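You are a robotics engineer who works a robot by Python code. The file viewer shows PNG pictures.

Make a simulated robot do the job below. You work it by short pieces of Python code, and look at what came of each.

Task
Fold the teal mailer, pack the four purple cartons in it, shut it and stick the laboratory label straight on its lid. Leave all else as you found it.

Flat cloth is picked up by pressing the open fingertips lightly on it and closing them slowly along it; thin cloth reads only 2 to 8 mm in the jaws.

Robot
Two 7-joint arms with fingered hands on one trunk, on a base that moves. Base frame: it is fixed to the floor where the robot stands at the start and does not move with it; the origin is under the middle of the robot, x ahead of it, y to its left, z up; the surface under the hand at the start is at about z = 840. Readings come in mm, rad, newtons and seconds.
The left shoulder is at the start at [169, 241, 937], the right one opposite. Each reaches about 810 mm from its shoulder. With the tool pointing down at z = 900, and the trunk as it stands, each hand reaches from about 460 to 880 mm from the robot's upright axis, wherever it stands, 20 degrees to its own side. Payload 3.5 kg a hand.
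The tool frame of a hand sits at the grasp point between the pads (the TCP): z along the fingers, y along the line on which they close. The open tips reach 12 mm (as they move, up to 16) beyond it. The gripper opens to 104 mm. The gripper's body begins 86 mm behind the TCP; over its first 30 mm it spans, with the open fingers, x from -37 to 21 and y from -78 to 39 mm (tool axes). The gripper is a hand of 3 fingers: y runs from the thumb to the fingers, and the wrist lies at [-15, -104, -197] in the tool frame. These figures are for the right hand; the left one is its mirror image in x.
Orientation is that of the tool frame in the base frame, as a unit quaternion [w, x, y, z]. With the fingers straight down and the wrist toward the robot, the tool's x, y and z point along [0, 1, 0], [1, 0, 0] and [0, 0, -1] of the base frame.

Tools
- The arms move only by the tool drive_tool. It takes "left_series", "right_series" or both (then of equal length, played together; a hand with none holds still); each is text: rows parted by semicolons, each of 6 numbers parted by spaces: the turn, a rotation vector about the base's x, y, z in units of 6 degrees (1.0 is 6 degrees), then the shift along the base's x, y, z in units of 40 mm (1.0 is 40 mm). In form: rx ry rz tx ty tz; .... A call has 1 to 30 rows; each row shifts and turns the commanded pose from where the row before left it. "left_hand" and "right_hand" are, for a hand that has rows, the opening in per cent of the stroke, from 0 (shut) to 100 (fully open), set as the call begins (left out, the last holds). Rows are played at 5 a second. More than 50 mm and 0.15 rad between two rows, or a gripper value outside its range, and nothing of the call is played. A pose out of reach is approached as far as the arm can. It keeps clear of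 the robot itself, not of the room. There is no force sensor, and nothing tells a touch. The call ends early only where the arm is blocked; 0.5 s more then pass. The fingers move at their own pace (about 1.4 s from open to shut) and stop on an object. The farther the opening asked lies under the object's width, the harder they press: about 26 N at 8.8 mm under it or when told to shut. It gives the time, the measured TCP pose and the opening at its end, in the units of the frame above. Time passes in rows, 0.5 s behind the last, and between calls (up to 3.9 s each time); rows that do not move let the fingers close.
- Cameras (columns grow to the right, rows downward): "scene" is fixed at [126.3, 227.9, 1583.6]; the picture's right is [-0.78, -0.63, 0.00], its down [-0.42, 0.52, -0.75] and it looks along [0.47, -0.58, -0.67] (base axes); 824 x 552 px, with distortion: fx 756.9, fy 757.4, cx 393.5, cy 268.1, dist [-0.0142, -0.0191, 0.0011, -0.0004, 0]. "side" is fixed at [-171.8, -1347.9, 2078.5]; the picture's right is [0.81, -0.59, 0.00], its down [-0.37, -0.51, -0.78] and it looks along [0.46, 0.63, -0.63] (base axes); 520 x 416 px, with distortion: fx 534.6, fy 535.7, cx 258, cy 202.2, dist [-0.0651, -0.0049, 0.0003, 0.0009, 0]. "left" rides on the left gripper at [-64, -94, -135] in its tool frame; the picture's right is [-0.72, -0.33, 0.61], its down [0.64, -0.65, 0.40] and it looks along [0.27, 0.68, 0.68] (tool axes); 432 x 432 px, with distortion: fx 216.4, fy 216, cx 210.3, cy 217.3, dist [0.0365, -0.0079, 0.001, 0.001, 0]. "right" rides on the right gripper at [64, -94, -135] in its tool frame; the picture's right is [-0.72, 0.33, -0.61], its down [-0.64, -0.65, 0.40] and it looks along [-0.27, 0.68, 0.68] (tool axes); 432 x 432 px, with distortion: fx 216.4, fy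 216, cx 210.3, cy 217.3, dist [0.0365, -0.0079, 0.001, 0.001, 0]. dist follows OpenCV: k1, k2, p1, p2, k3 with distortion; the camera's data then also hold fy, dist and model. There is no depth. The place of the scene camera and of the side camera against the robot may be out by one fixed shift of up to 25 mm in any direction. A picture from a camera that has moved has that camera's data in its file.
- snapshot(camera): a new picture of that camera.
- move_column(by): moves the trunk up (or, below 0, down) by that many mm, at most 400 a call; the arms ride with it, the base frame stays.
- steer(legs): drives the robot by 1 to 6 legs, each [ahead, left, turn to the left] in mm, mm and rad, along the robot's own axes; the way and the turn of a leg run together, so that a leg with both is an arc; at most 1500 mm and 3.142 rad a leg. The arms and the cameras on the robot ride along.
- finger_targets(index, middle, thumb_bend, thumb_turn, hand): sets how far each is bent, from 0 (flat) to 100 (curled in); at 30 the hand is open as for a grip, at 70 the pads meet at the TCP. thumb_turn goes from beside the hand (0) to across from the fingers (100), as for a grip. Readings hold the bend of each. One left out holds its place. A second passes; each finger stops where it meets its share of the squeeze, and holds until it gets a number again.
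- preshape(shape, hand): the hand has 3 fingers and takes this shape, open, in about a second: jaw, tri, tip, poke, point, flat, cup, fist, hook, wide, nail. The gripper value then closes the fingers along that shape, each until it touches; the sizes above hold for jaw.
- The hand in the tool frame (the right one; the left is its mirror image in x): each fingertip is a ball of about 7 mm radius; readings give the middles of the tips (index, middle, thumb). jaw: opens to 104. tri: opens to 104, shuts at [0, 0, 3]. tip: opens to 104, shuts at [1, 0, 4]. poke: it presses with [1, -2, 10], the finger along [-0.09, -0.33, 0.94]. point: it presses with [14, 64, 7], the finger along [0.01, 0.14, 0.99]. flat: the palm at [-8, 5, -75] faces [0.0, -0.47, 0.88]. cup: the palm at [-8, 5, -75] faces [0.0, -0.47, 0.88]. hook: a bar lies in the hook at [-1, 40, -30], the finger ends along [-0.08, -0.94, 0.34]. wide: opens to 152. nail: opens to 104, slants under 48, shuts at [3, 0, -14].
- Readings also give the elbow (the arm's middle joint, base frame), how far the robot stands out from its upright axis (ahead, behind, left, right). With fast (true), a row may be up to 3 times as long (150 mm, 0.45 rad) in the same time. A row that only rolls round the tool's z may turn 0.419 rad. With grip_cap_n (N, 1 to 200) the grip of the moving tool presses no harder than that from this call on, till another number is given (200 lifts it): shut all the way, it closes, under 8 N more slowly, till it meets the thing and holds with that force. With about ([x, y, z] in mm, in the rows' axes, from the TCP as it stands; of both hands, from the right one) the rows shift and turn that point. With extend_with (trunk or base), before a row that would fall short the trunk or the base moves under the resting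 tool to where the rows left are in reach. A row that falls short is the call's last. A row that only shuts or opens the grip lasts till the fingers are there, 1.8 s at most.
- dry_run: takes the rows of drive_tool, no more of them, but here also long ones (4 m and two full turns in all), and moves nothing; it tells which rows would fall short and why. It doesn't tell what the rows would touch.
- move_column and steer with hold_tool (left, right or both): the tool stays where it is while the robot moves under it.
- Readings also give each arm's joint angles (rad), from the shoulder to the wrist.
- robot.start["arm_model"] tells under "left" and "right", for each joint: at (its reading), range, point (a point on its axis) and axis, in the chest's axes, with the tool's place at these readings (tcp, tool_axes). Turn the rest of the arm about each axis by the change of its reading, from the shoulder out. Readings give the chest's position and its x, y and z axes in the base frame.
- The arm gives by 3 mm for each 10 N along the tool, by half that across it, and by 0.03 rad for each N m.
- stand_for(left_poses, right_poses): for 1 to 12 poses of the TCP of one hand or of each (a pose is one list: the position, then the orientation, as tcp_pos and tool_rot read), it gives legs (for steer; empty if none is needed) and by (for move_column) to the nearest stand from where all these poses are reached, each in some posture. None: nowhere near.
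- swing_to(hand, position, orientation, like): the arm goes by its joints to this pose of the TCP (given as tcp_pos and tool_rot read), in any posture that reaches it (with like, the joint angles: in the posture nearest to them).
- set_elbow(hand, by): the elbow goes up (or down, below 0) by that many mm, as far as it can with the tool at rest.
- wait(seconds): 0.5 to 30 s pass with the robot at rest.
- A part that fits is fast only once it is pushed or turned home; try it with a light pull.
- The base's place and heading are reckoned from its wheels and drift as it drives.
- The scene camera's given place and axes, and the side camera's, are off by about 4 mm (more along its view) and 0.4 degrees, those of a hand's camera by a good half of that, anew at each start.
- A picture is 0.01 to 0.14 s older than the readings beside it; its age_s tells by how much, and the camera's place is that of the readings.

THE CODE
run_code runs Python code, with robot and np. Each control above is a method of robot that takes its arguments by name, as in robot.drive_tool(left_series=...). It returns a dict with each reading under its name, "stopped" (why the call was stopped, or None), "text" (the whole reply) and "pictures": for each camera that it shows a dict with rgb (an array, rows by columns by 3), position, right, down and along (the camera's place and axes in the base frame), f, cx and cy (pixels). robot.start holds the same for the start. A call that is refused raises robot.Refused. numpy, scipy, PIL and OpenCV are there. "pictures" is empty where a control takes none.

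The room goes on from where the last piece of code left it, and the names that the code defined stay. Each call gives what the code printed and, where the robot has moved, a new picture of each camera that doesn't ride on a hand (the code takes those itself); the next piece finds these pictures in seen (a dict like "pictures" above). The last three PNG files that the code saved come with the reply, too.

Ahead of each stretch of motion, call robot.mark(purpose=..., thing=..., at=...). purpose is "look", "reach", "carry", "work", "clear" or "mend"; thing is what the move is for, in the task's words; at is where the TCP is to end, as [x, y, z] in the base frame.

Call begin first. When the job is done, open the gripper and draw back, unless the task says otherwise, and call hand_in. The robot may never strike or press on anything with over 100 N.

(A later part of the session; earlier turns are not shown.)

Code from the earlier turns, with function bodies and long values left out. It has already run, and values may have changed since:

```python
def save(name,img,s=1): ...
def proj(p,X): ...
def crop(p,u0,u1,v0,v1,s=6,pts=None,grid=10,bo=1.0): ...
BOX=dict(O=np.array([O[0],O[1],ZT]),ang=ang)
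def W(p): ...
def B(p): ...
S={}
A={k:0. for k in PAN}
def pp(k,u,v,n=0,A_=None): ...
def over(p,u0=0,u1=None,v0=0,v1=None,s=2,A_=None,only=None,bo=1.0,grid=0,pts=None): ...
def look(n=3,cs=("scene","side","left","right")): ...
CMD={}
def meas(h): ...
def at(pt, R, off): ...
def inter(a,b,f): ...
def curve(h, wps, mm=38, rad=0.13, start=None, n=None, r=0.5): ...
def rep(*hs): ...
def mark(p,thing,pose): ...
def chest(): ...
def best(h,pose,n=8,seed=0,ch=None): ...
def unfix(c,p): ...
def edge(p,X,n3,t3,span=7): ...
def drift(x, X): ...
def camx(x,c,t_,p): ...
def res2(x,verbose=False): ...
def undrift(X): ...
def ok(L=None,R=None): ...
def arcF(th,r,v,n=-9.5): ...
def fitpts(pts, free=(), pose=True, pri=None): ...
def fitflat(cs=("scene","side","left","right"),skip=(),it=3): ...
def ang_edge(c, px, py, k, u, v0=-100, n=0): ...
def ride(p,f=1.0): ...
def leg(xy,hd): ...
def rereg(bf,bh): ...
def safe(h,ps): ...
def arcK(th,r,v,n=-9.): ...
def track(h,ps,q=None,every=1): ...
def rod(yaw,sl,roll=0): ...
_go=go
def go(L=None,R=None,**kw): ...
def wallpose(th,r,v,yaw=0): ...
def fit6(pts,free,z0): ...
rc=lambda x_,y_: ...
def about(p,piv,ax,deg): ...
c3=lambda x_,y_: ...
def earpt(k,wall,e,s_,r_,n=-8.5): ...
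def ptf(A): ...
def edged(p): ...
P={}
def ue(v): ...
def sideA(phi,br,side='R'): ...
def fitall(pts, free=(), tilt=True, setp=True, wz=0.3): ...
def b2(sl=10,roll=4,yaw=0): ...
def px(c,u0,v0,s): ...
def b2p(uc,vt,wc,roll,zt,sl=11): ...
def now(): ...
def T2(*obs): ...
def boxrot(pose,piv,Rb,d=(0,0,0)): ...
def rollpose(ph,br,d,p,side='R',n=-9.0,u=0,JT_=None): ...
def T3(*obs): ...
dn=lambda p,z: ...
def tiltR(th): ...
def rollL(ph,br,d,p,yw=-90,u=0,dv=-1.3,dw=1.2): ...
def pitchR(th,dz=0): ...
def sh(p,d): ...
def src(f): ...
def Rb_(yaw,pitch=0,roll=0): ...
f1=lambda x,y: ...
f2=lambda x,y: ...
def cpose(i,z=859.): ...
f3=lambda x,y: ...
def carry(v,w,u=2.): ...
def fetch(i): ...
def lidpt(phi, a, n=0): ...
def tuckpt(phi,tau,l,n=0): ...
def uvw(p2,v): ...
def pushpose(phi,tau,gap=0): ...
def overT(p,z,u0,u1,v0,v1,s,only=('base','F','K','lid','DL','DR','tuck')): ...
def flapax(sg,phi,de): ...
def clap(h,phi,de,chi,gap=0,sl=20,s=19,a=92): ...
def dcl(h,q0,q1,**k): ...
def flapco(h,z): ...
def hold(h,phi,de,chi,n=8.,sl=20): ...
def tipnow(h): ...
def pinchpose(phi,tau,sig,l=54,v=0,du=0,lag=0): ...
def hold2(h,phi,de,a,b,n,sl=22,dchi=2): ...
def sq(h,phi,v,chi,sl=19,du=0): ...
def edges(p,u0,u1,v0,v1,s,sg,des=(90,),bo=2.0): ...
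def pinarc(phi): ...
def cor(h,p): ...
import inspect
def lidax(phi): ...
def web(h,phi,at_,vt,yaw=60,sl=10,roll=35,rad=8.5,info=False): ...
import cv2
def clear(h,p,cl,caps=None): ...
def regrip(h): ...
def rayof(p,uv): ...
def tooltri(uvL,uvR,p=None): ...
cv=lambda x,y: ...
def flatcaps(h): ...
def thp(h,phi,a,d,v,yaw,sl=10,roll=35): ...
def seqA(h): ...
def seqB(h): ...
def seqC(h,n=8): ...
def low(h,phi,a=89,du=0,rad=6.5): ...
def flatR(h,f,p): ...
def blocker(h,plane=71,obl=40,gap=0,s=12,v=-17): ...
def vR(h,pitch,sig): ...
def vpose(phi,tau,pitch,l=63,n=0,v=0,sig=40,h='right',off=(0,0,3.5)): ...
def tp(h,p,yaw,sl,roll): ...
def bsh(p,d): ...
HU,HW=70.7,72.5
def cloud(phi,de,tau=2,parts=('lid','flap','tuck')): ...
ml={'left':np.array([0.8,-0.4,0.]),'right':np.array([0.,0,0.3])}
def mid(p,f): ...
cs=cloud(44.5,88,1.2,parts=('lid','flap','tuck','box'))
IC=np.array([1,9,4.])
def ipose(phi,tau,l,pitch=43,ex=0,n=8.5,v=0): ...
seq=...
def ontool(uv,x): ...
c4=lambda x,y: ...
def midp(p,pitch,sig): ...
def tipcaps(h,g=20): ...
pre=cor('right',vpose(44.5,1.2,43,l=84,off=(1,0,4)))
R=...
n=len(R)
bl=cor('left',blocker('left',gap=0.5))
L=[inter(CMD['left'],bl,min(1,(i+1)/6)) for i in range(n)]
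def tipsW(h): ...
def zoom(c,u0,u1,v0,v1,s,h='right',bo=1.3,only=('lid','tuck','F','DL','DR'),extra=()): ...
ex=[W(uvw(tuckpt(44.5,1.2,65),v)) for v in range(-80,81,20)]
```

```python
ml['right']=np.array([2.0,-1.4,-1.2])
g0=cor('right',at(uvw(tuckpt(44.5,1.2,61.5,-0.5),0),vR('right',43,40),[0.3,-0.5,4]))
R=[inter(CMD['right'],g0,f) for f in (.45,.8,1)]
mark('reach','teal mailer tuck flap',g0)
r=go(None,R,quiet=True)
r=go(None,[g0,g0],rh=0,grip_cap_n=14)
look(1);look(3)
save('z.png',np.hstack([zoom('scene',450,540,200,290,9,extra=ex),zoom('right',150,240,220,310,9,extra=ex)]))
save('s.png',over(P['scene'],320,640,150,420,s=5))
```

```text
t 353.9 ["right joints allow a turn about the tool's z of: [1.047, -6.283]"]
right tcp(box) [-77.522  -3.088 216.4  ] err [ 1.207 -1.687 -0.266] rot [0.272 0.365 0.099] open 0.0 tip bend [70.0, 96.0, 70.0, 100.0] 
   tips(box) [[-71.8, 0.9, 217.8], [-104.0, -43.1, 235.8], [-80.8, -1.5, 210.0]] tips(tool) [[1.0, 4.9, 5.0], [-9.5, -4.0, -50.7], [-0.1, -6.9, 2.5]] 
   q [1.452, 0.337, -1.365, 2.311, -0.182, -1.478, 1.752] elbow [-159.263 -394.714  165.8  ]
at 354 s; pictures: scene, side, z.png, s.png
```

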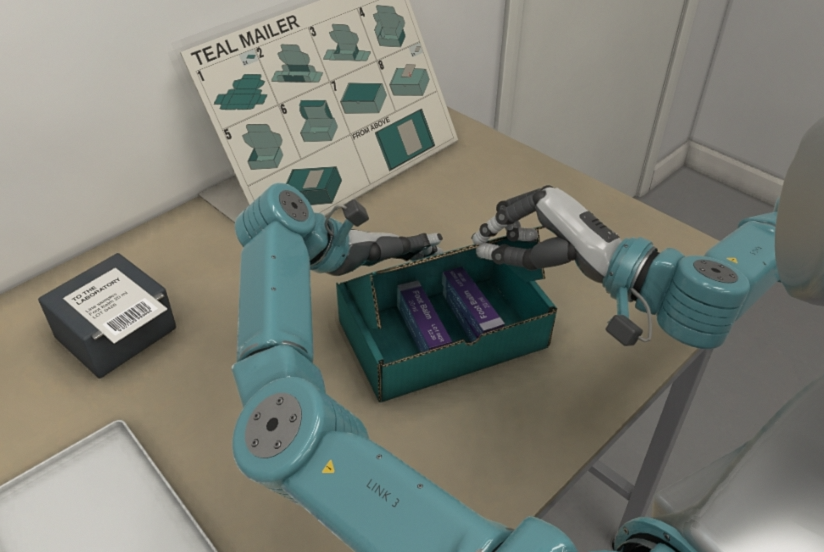

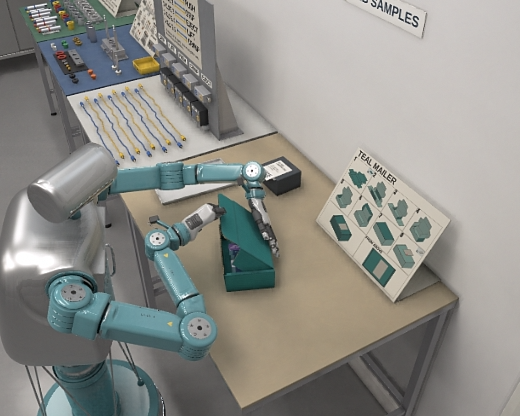

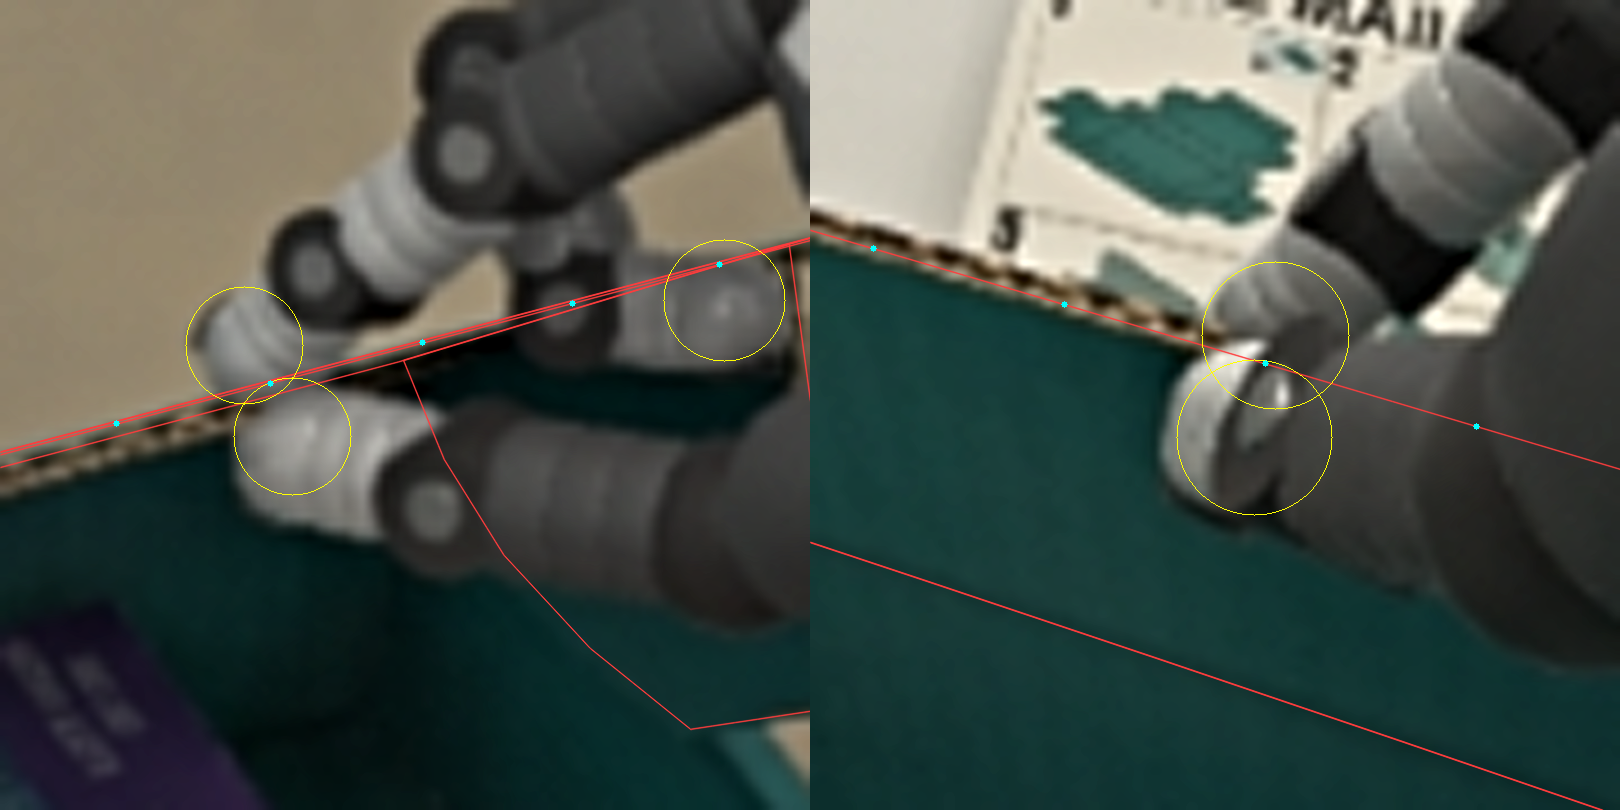

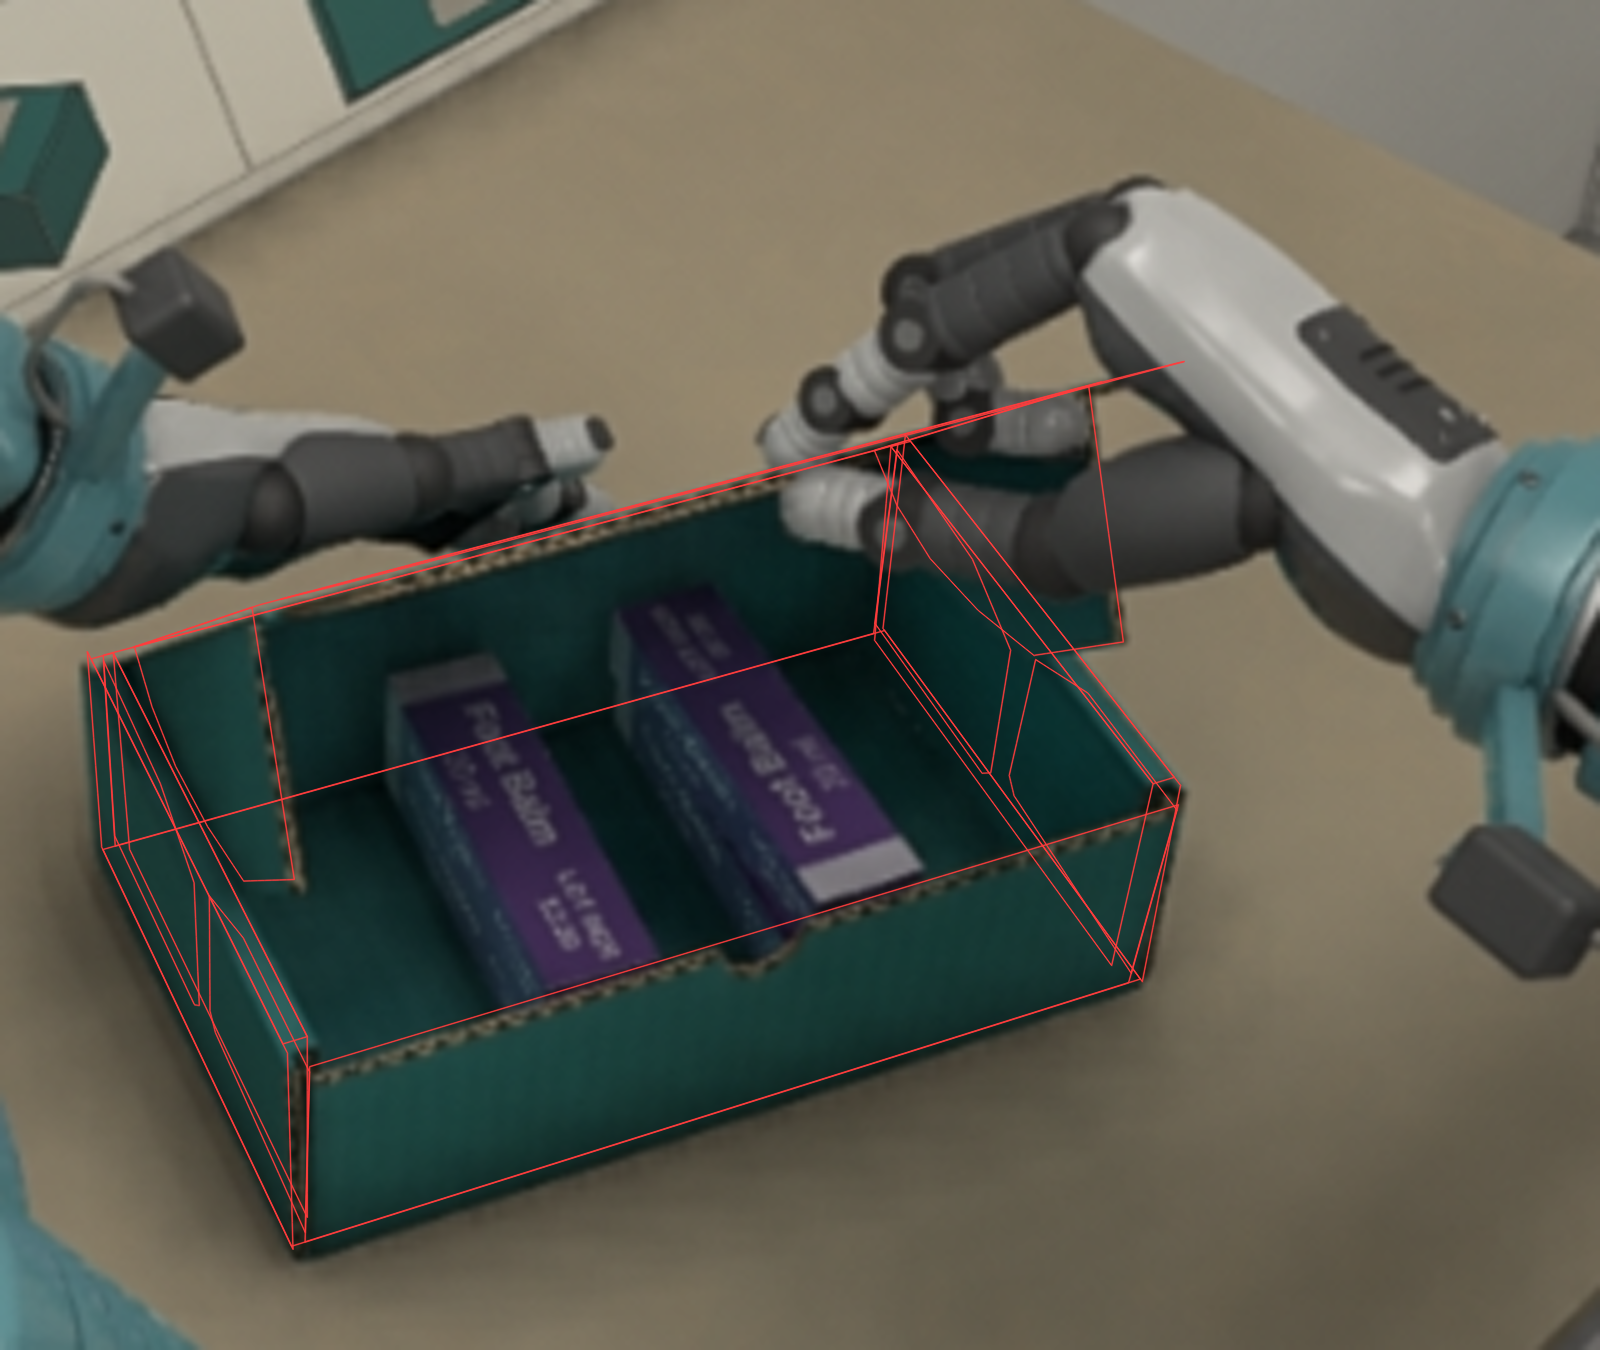

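```python
IC=np.array([1,5,5.]); ml['right']=np.array([1.0,-1.4,-0.3])
def ipose(phi,tau,l,pitch=43,ex=0,n=6.3,v=1):
    p=tuckpt(phi,tau,l,n); d=np.array([HU,HW])-p; p=p+ex*d/np.linalg.norm(d)
    return cor('right',at(uvw(p,v),vR('right',pitch,40),IC))
print(B(ipose(44.3,1.5,62.4)[0]),B(CMD['right'][0]))
seq=[(44.2,7,62,43,0.5),(44,15,62,43,1.2),(43.5,25,61.5,43,2),(43,35,61.5,43,2.5),(42.3,45,61,43,2.5)]
R=[ipose(*s) for s in seq]
mark('work','teal mailer tuck flap',R[-1])
r=go(None,R)
look(1);look(3)
A['lid']=180-A['K']-42.3;A['tuck']=45
save('s.png',over(P['scene'],320,640,150,420,s=5))
save('l.png',np.hstack([over(P['left'],s=2),over(P['right'],s=2)]))
rep('left')
```

```text
[-78.458  -1.58  216.813] [-78.728  -1.401 216.666]
t 355.4 ["right joints allow a turn about the tool's z of: [1.047, -6.283]"]
right tcp(box) [-101.716   -1.592  168.1  ] err [-2.307 -0.012 -0.255] rot [0.469 0.238 0.2  ] open 0.0 tip bend [70.0, 100.0, 70.0, 100.0] 
   tips(box) [[-99.3, 4.7, 170.9], [-131.4, -47.8, 192.4], [-106.3, 1.6, 161.9]] tips(tool) [[4.9, 3.7, 4.0], [-10.3, -2.5, -59.1], [1.8, -7.7, 2.7]] 
   q [1.346, 0.332, -1.492, 2.334, -0.372, -1.501, 1.799] elbow [-175.226 -392.272  135.3  ]
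left tcp(box) [-0.537 26.378 70.1  ] err [ 1.492 -1.421 -1.848] rot [ 0.073 -0.052  0.259] open 0.0 flat bend [0.0, 0.0, 32.0, 0.0] 
   tips(box) [[85.8, -27.6, 67.6], [93.9, -20.9, 45.3], [60.5, -11.5, 113.2]] tips(tool) [[-11.7, 97.8, -25.8], [10.8, 106.1, -19.8], [-40.5, 56.5, -46.7]] 
   q [1.487, 0.382, -1.0, 0.885, 1.869, -1.506, 0.044] elbow [-227.112  244.021  186.3  ]
at 356 s; pictures: scene, side, s.png, l.png
```

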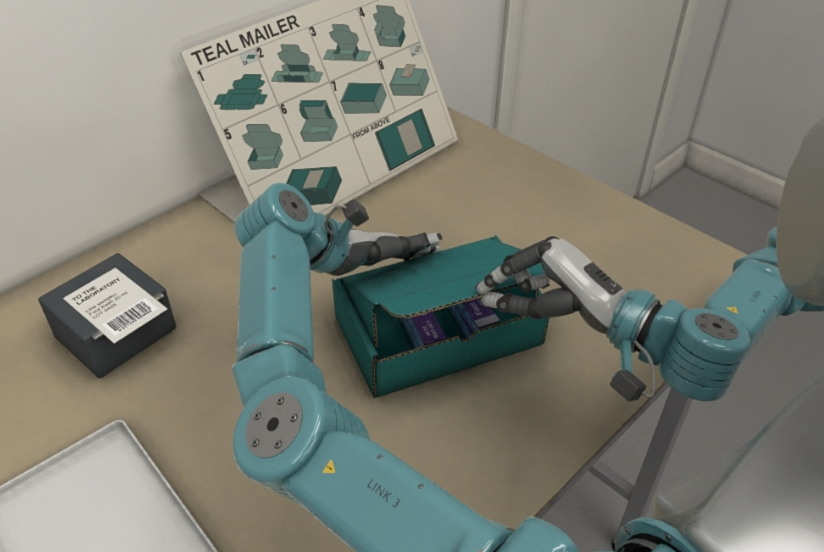

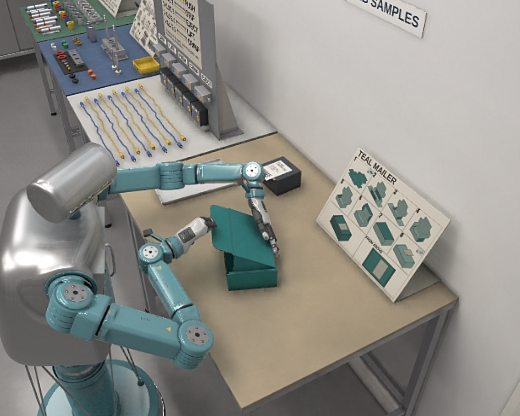

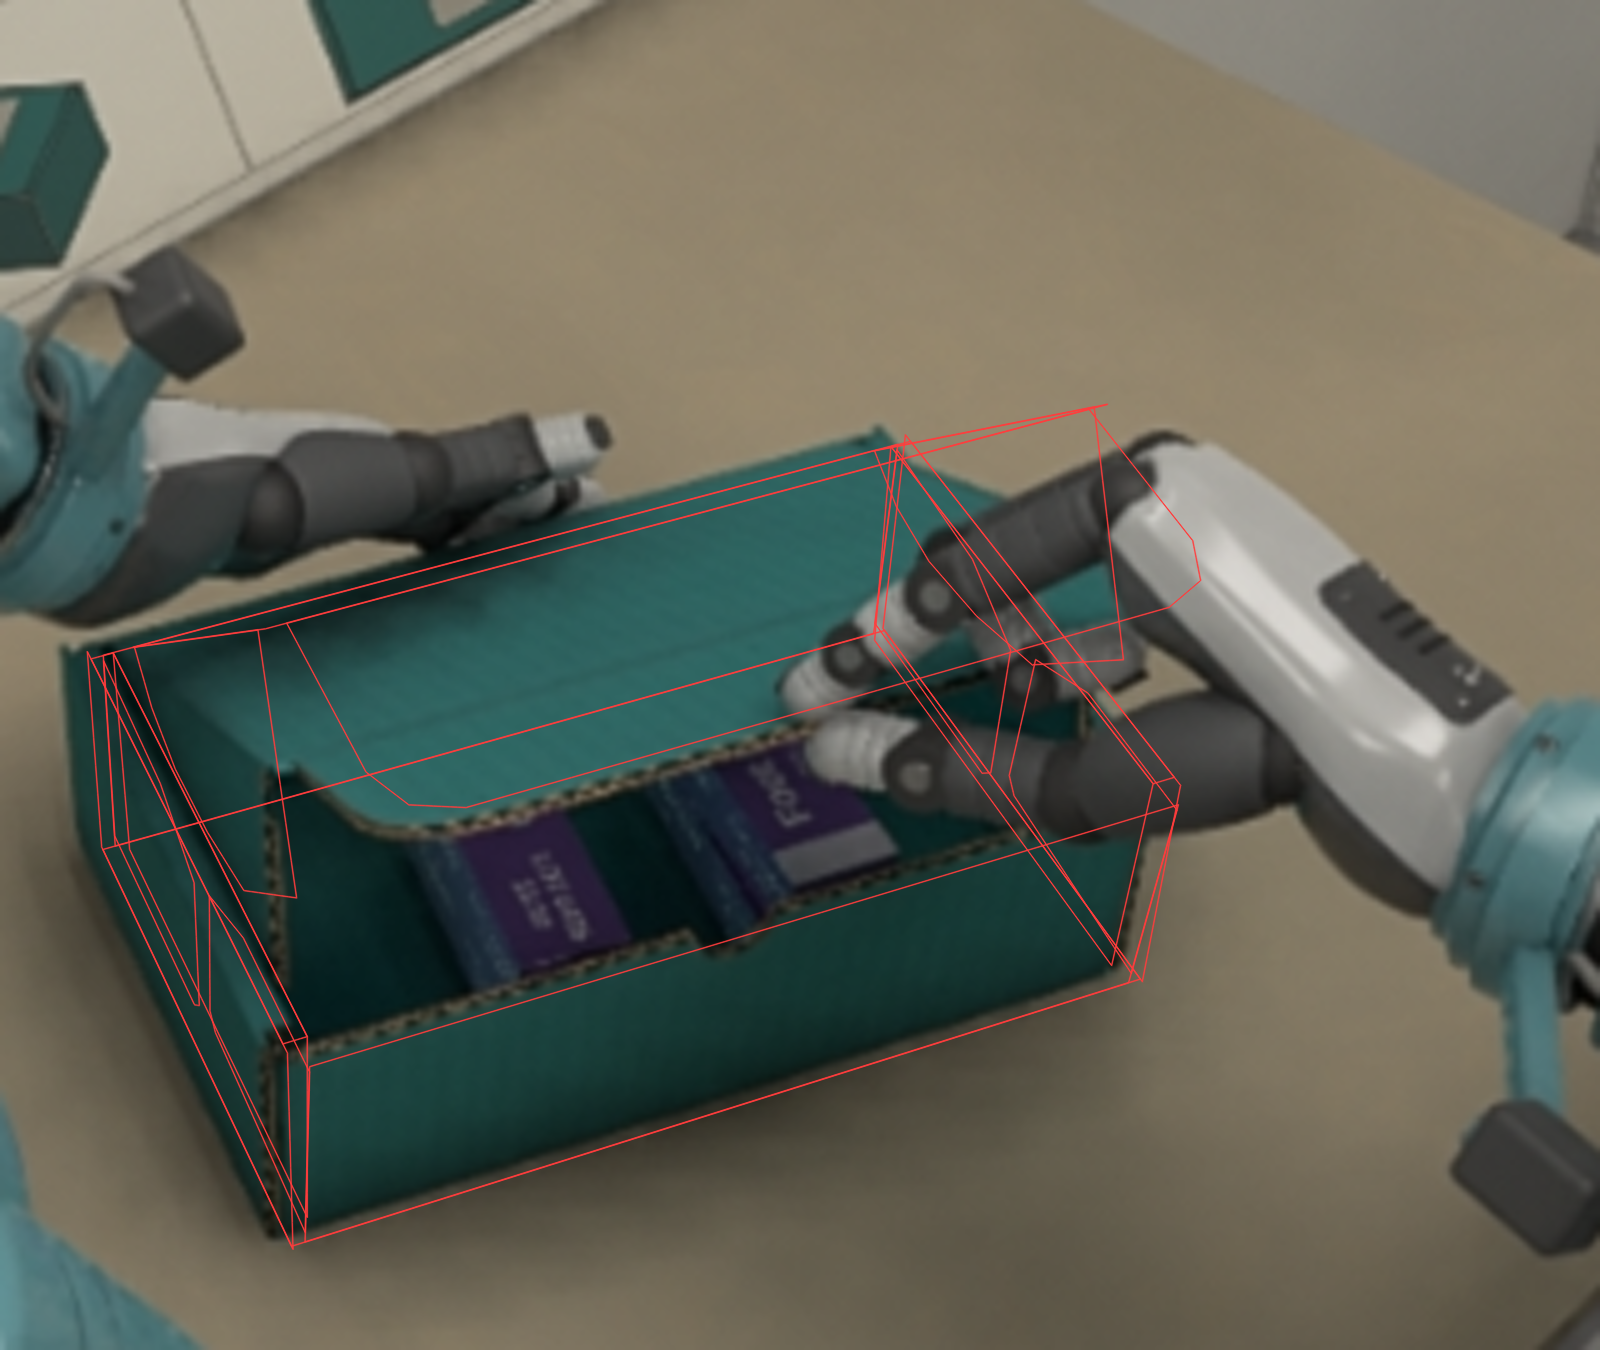

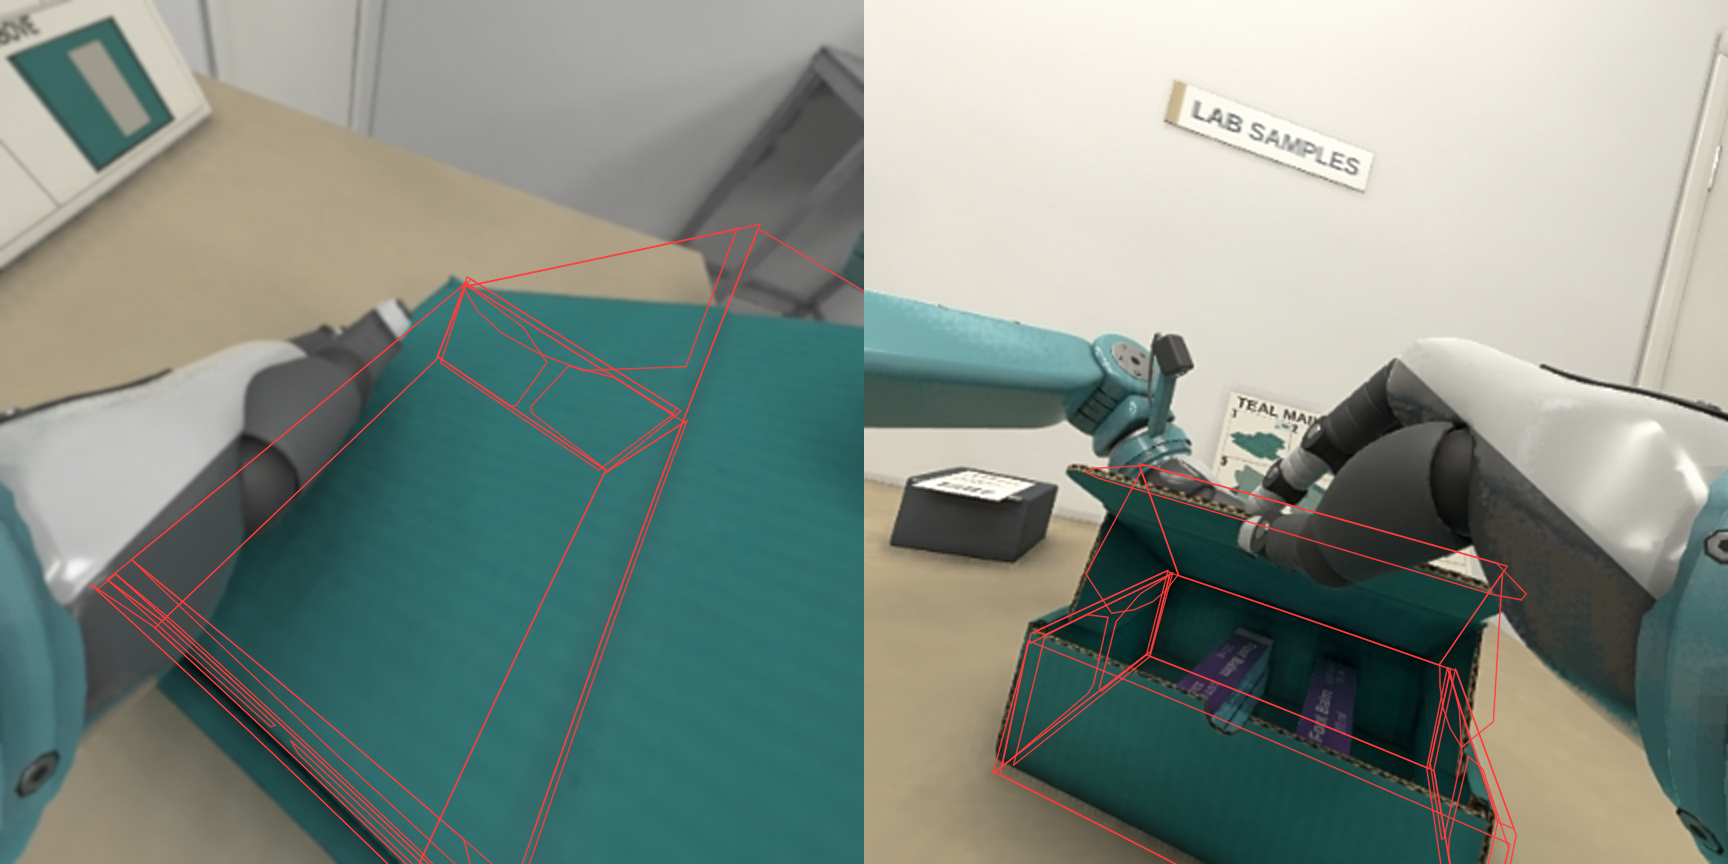

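```python
save('s.png',crop(P['scene'],325,575,225,405,s=7,grid=10,bo=1.5))
save('r.png',crop(P['right'],50,340,210,432,s=6,grid=10,bo=1.8))
save('d.png',crop(P['side'],195,295,190,300,s=10,grid=10,bo=1.4))
```

```text
at 356 s; pictures: s.png, r.png, d.png
```

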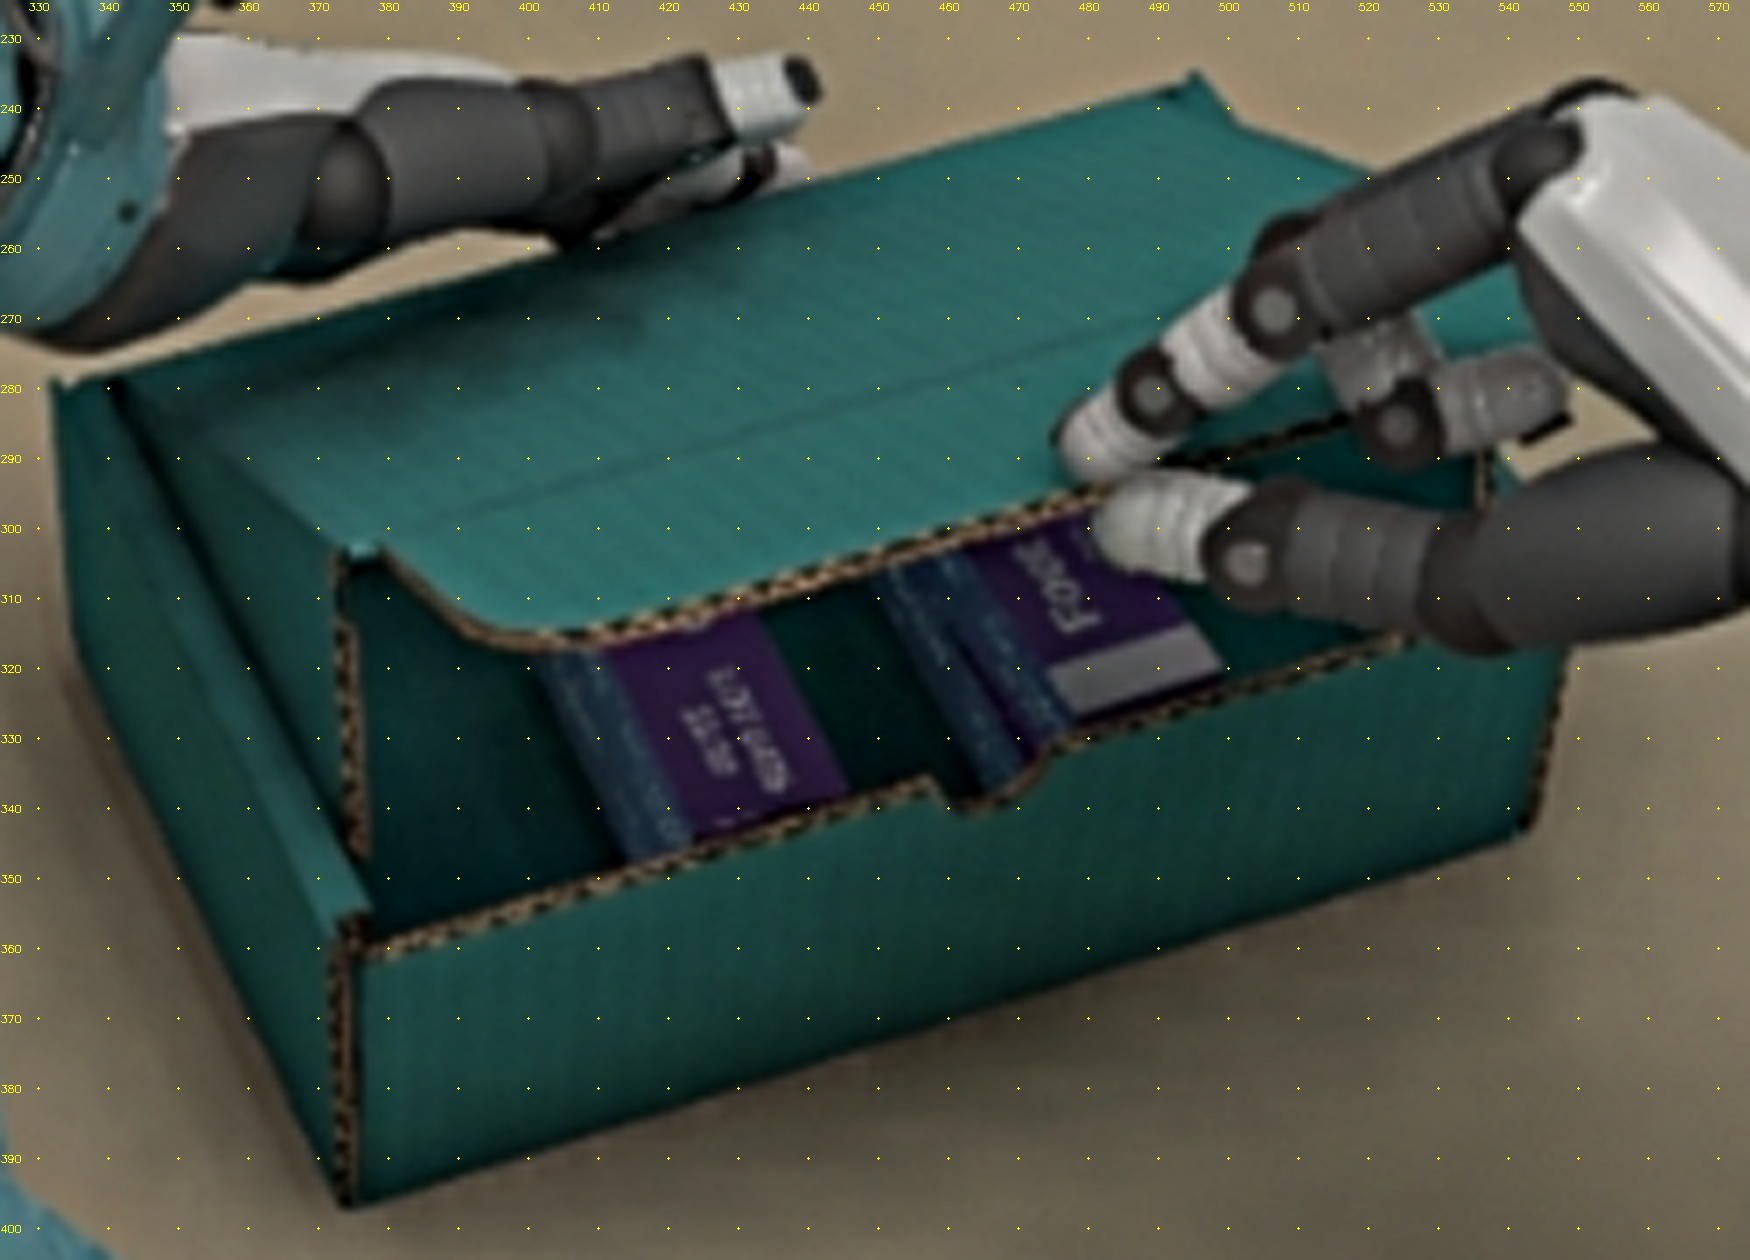

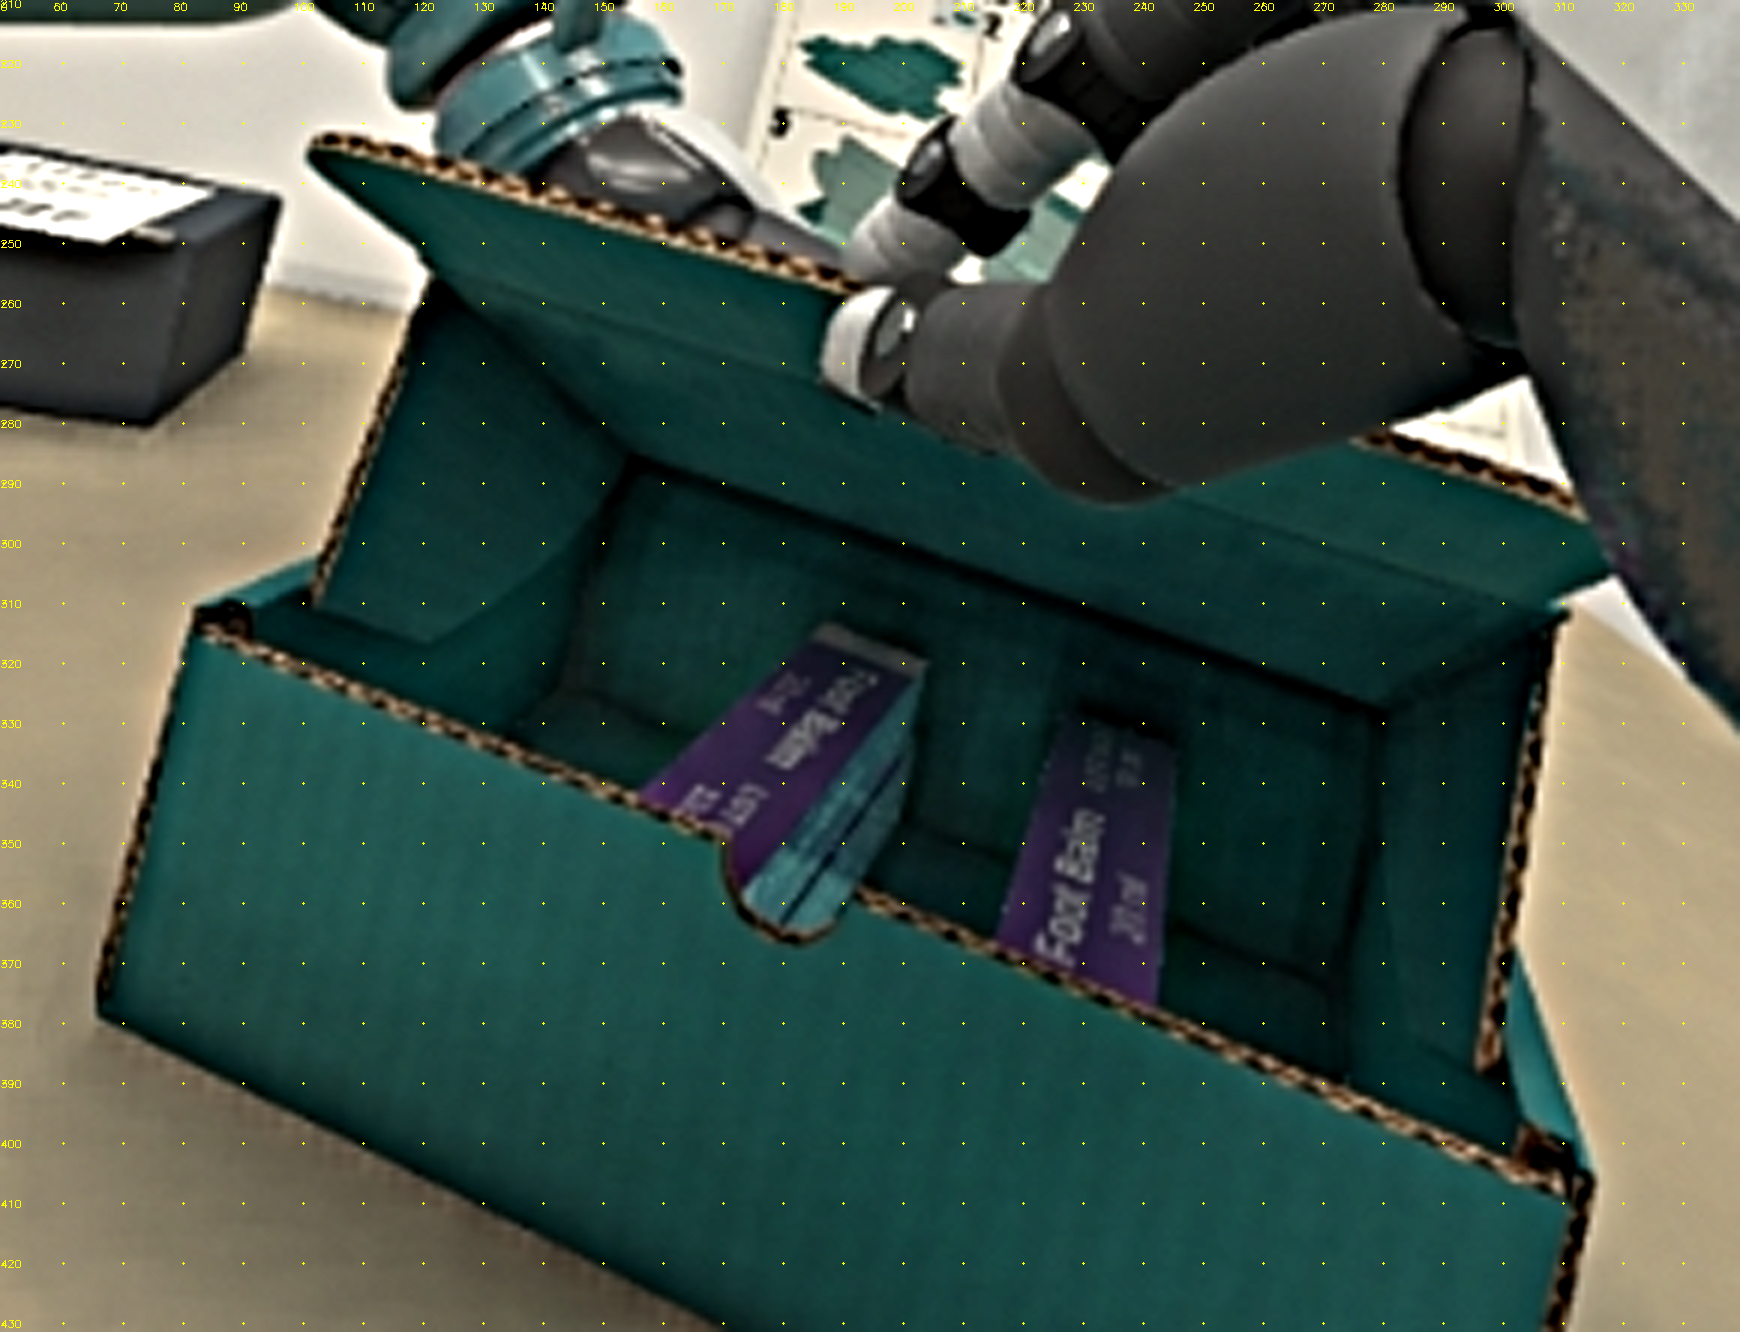

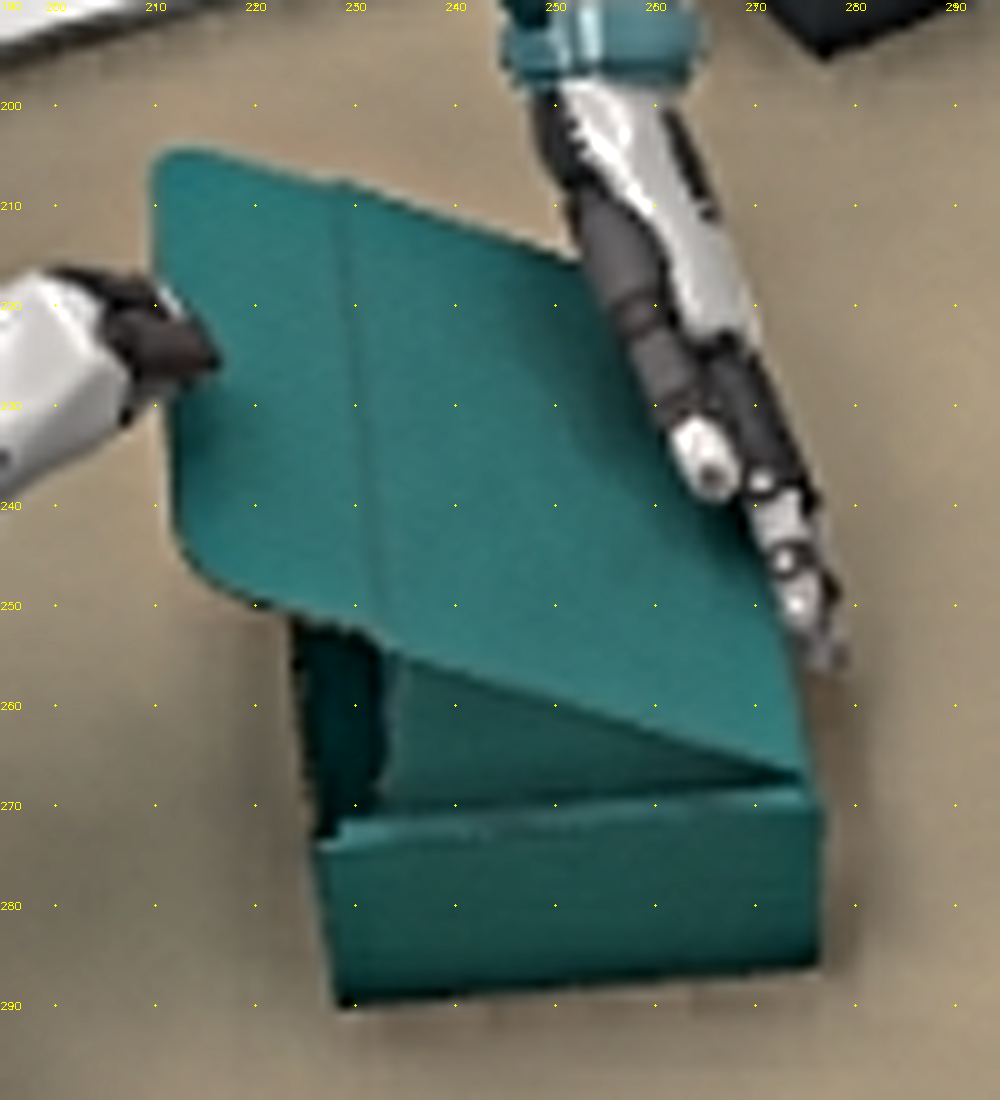

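```python
s_=px('scene',325,225,7); r_=px('right',50,210,6); d_=px('side',195,190,10)
pts=[s_('base',-72,117.5,0,345,1208),s_('base',-72,-117.5,0,1530,832),s_('F',-143,114,0,362,953),s_('base',72,117.5,0,75,648),
 s_('lid',284,106,0,340,553),s_('tuck',349,85,0,590,637),s_('DL',256,168,0,358,858),s_('lid',143,106,0,115,380),s_('lid',143,-106,0,1172,88),
 r_('F',-143,114,0,197,626),r_('F',-143,-114,0,1570,1195),r_('base',-72,117.5,0,100,1015),r_('lid',284,106,0,425,272),r_('lid',284,-106,0,1568,614),r_('tuck',344,96,0,312,150),r_('DL',256,168,0,316,605),r_('DR',256,-168,0,1488,1065),r_('lid',143,106,0,632,458),r_('lid',143,-106,0,1385,710)]
A['tuck']=3;A['lid']=62
O_b=BOX['O'].copy();ang_b=BOX['ang']
z=fitall(pts,free=('lid','tuck','K','DL','DR','F'),tilt=True)
print('phi',180-A['K']-A['lid'],'H',pp('lid',143,0),pp('lid',284,0),pp('tuck',349,0),pp('F',-143,0))
save('s.png',over(P['scene'],325,575,225,405,s=7))
save('r.png',over(P['right'],50,340,210,432,s=5,bo=1.8))
save('d.png',over(P['side'],195,295,190,300,s=10,bo=1.4))
rep('left','right')
```

```text
d [5.4 4.8 0.5] yaw/pitch/roll [ 0.1  0.8 -0.4] {'lid': 61.7, 'tuck': 3.6, 'K': 90.5, 'DL': 89.7, 'DR': 90.5, 'F': 84.8}
res [('sclid', [-0.6, -1.5]), ('sclid', [-4.2, 0.2]), ('riF', [2.3, -0.2]), ('rituck', [-2.0, -0.4]), ('riDL', [-0.1, 2.1]), ('rilid', [2.1, 0.4])]
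{'O': array([ 505.886, -350.766,  840.   ]), 'ang': np.float64(-0.5229975401306521)}
phi 27.806919396473667 H [71.412  0.    72.498] [-53.306   0.    138.273] [-112.568    0.     164.976] [-78.449   0.     72.206]
left tcp(box) [-5.871 21.624 70.1  ] err [ 1.491 -1.422 -1.848] rot [ 0.073 -0.052  0.259] open 0.0 flat bend [0.0, 0.0, 32.0, 0.0] 
   tips(box) [[80.4, -32.4, 67.6], [88.5, -25.8, 45.3], [55.1, -16.3, 113.2]] tips(tool) [[-11.7, 97.8, -25.8], [10.8, 106.1, -19.8], [-40.5, 56.5, -46.7]] 
   q [1.487, 0.382, -1.0, 0.885, 1.869, -1.506, 0.044] elbow [-232.244  239.477  186.3  ]
right tcp(box) [-107.076   -6.252  168.1  ] err [-2.307 -0.009 -0.255] rot [0.469 0.238 0.2  ] open 0.0 tip bend [70.0, 100.0, 70.0, 100.0] 
   tips(box) [[-104.6, 0.1, 170.9], [-136.8, -52.4, 192.4], [-111.7, -3.1, 161.9]] tips(tool) [[4.9, 3.7, 4.0], [-10.3, -2.5, -59.1], [1.8, -7.7, 2.7]] 
   q [1.346, 0.332, -1.492, 2.334, -0.372, -1.501, 1.799] elbow [-180.948 -396.864  135.3  ]
at 356 s; pictures: s.png, r.png, d.png
```

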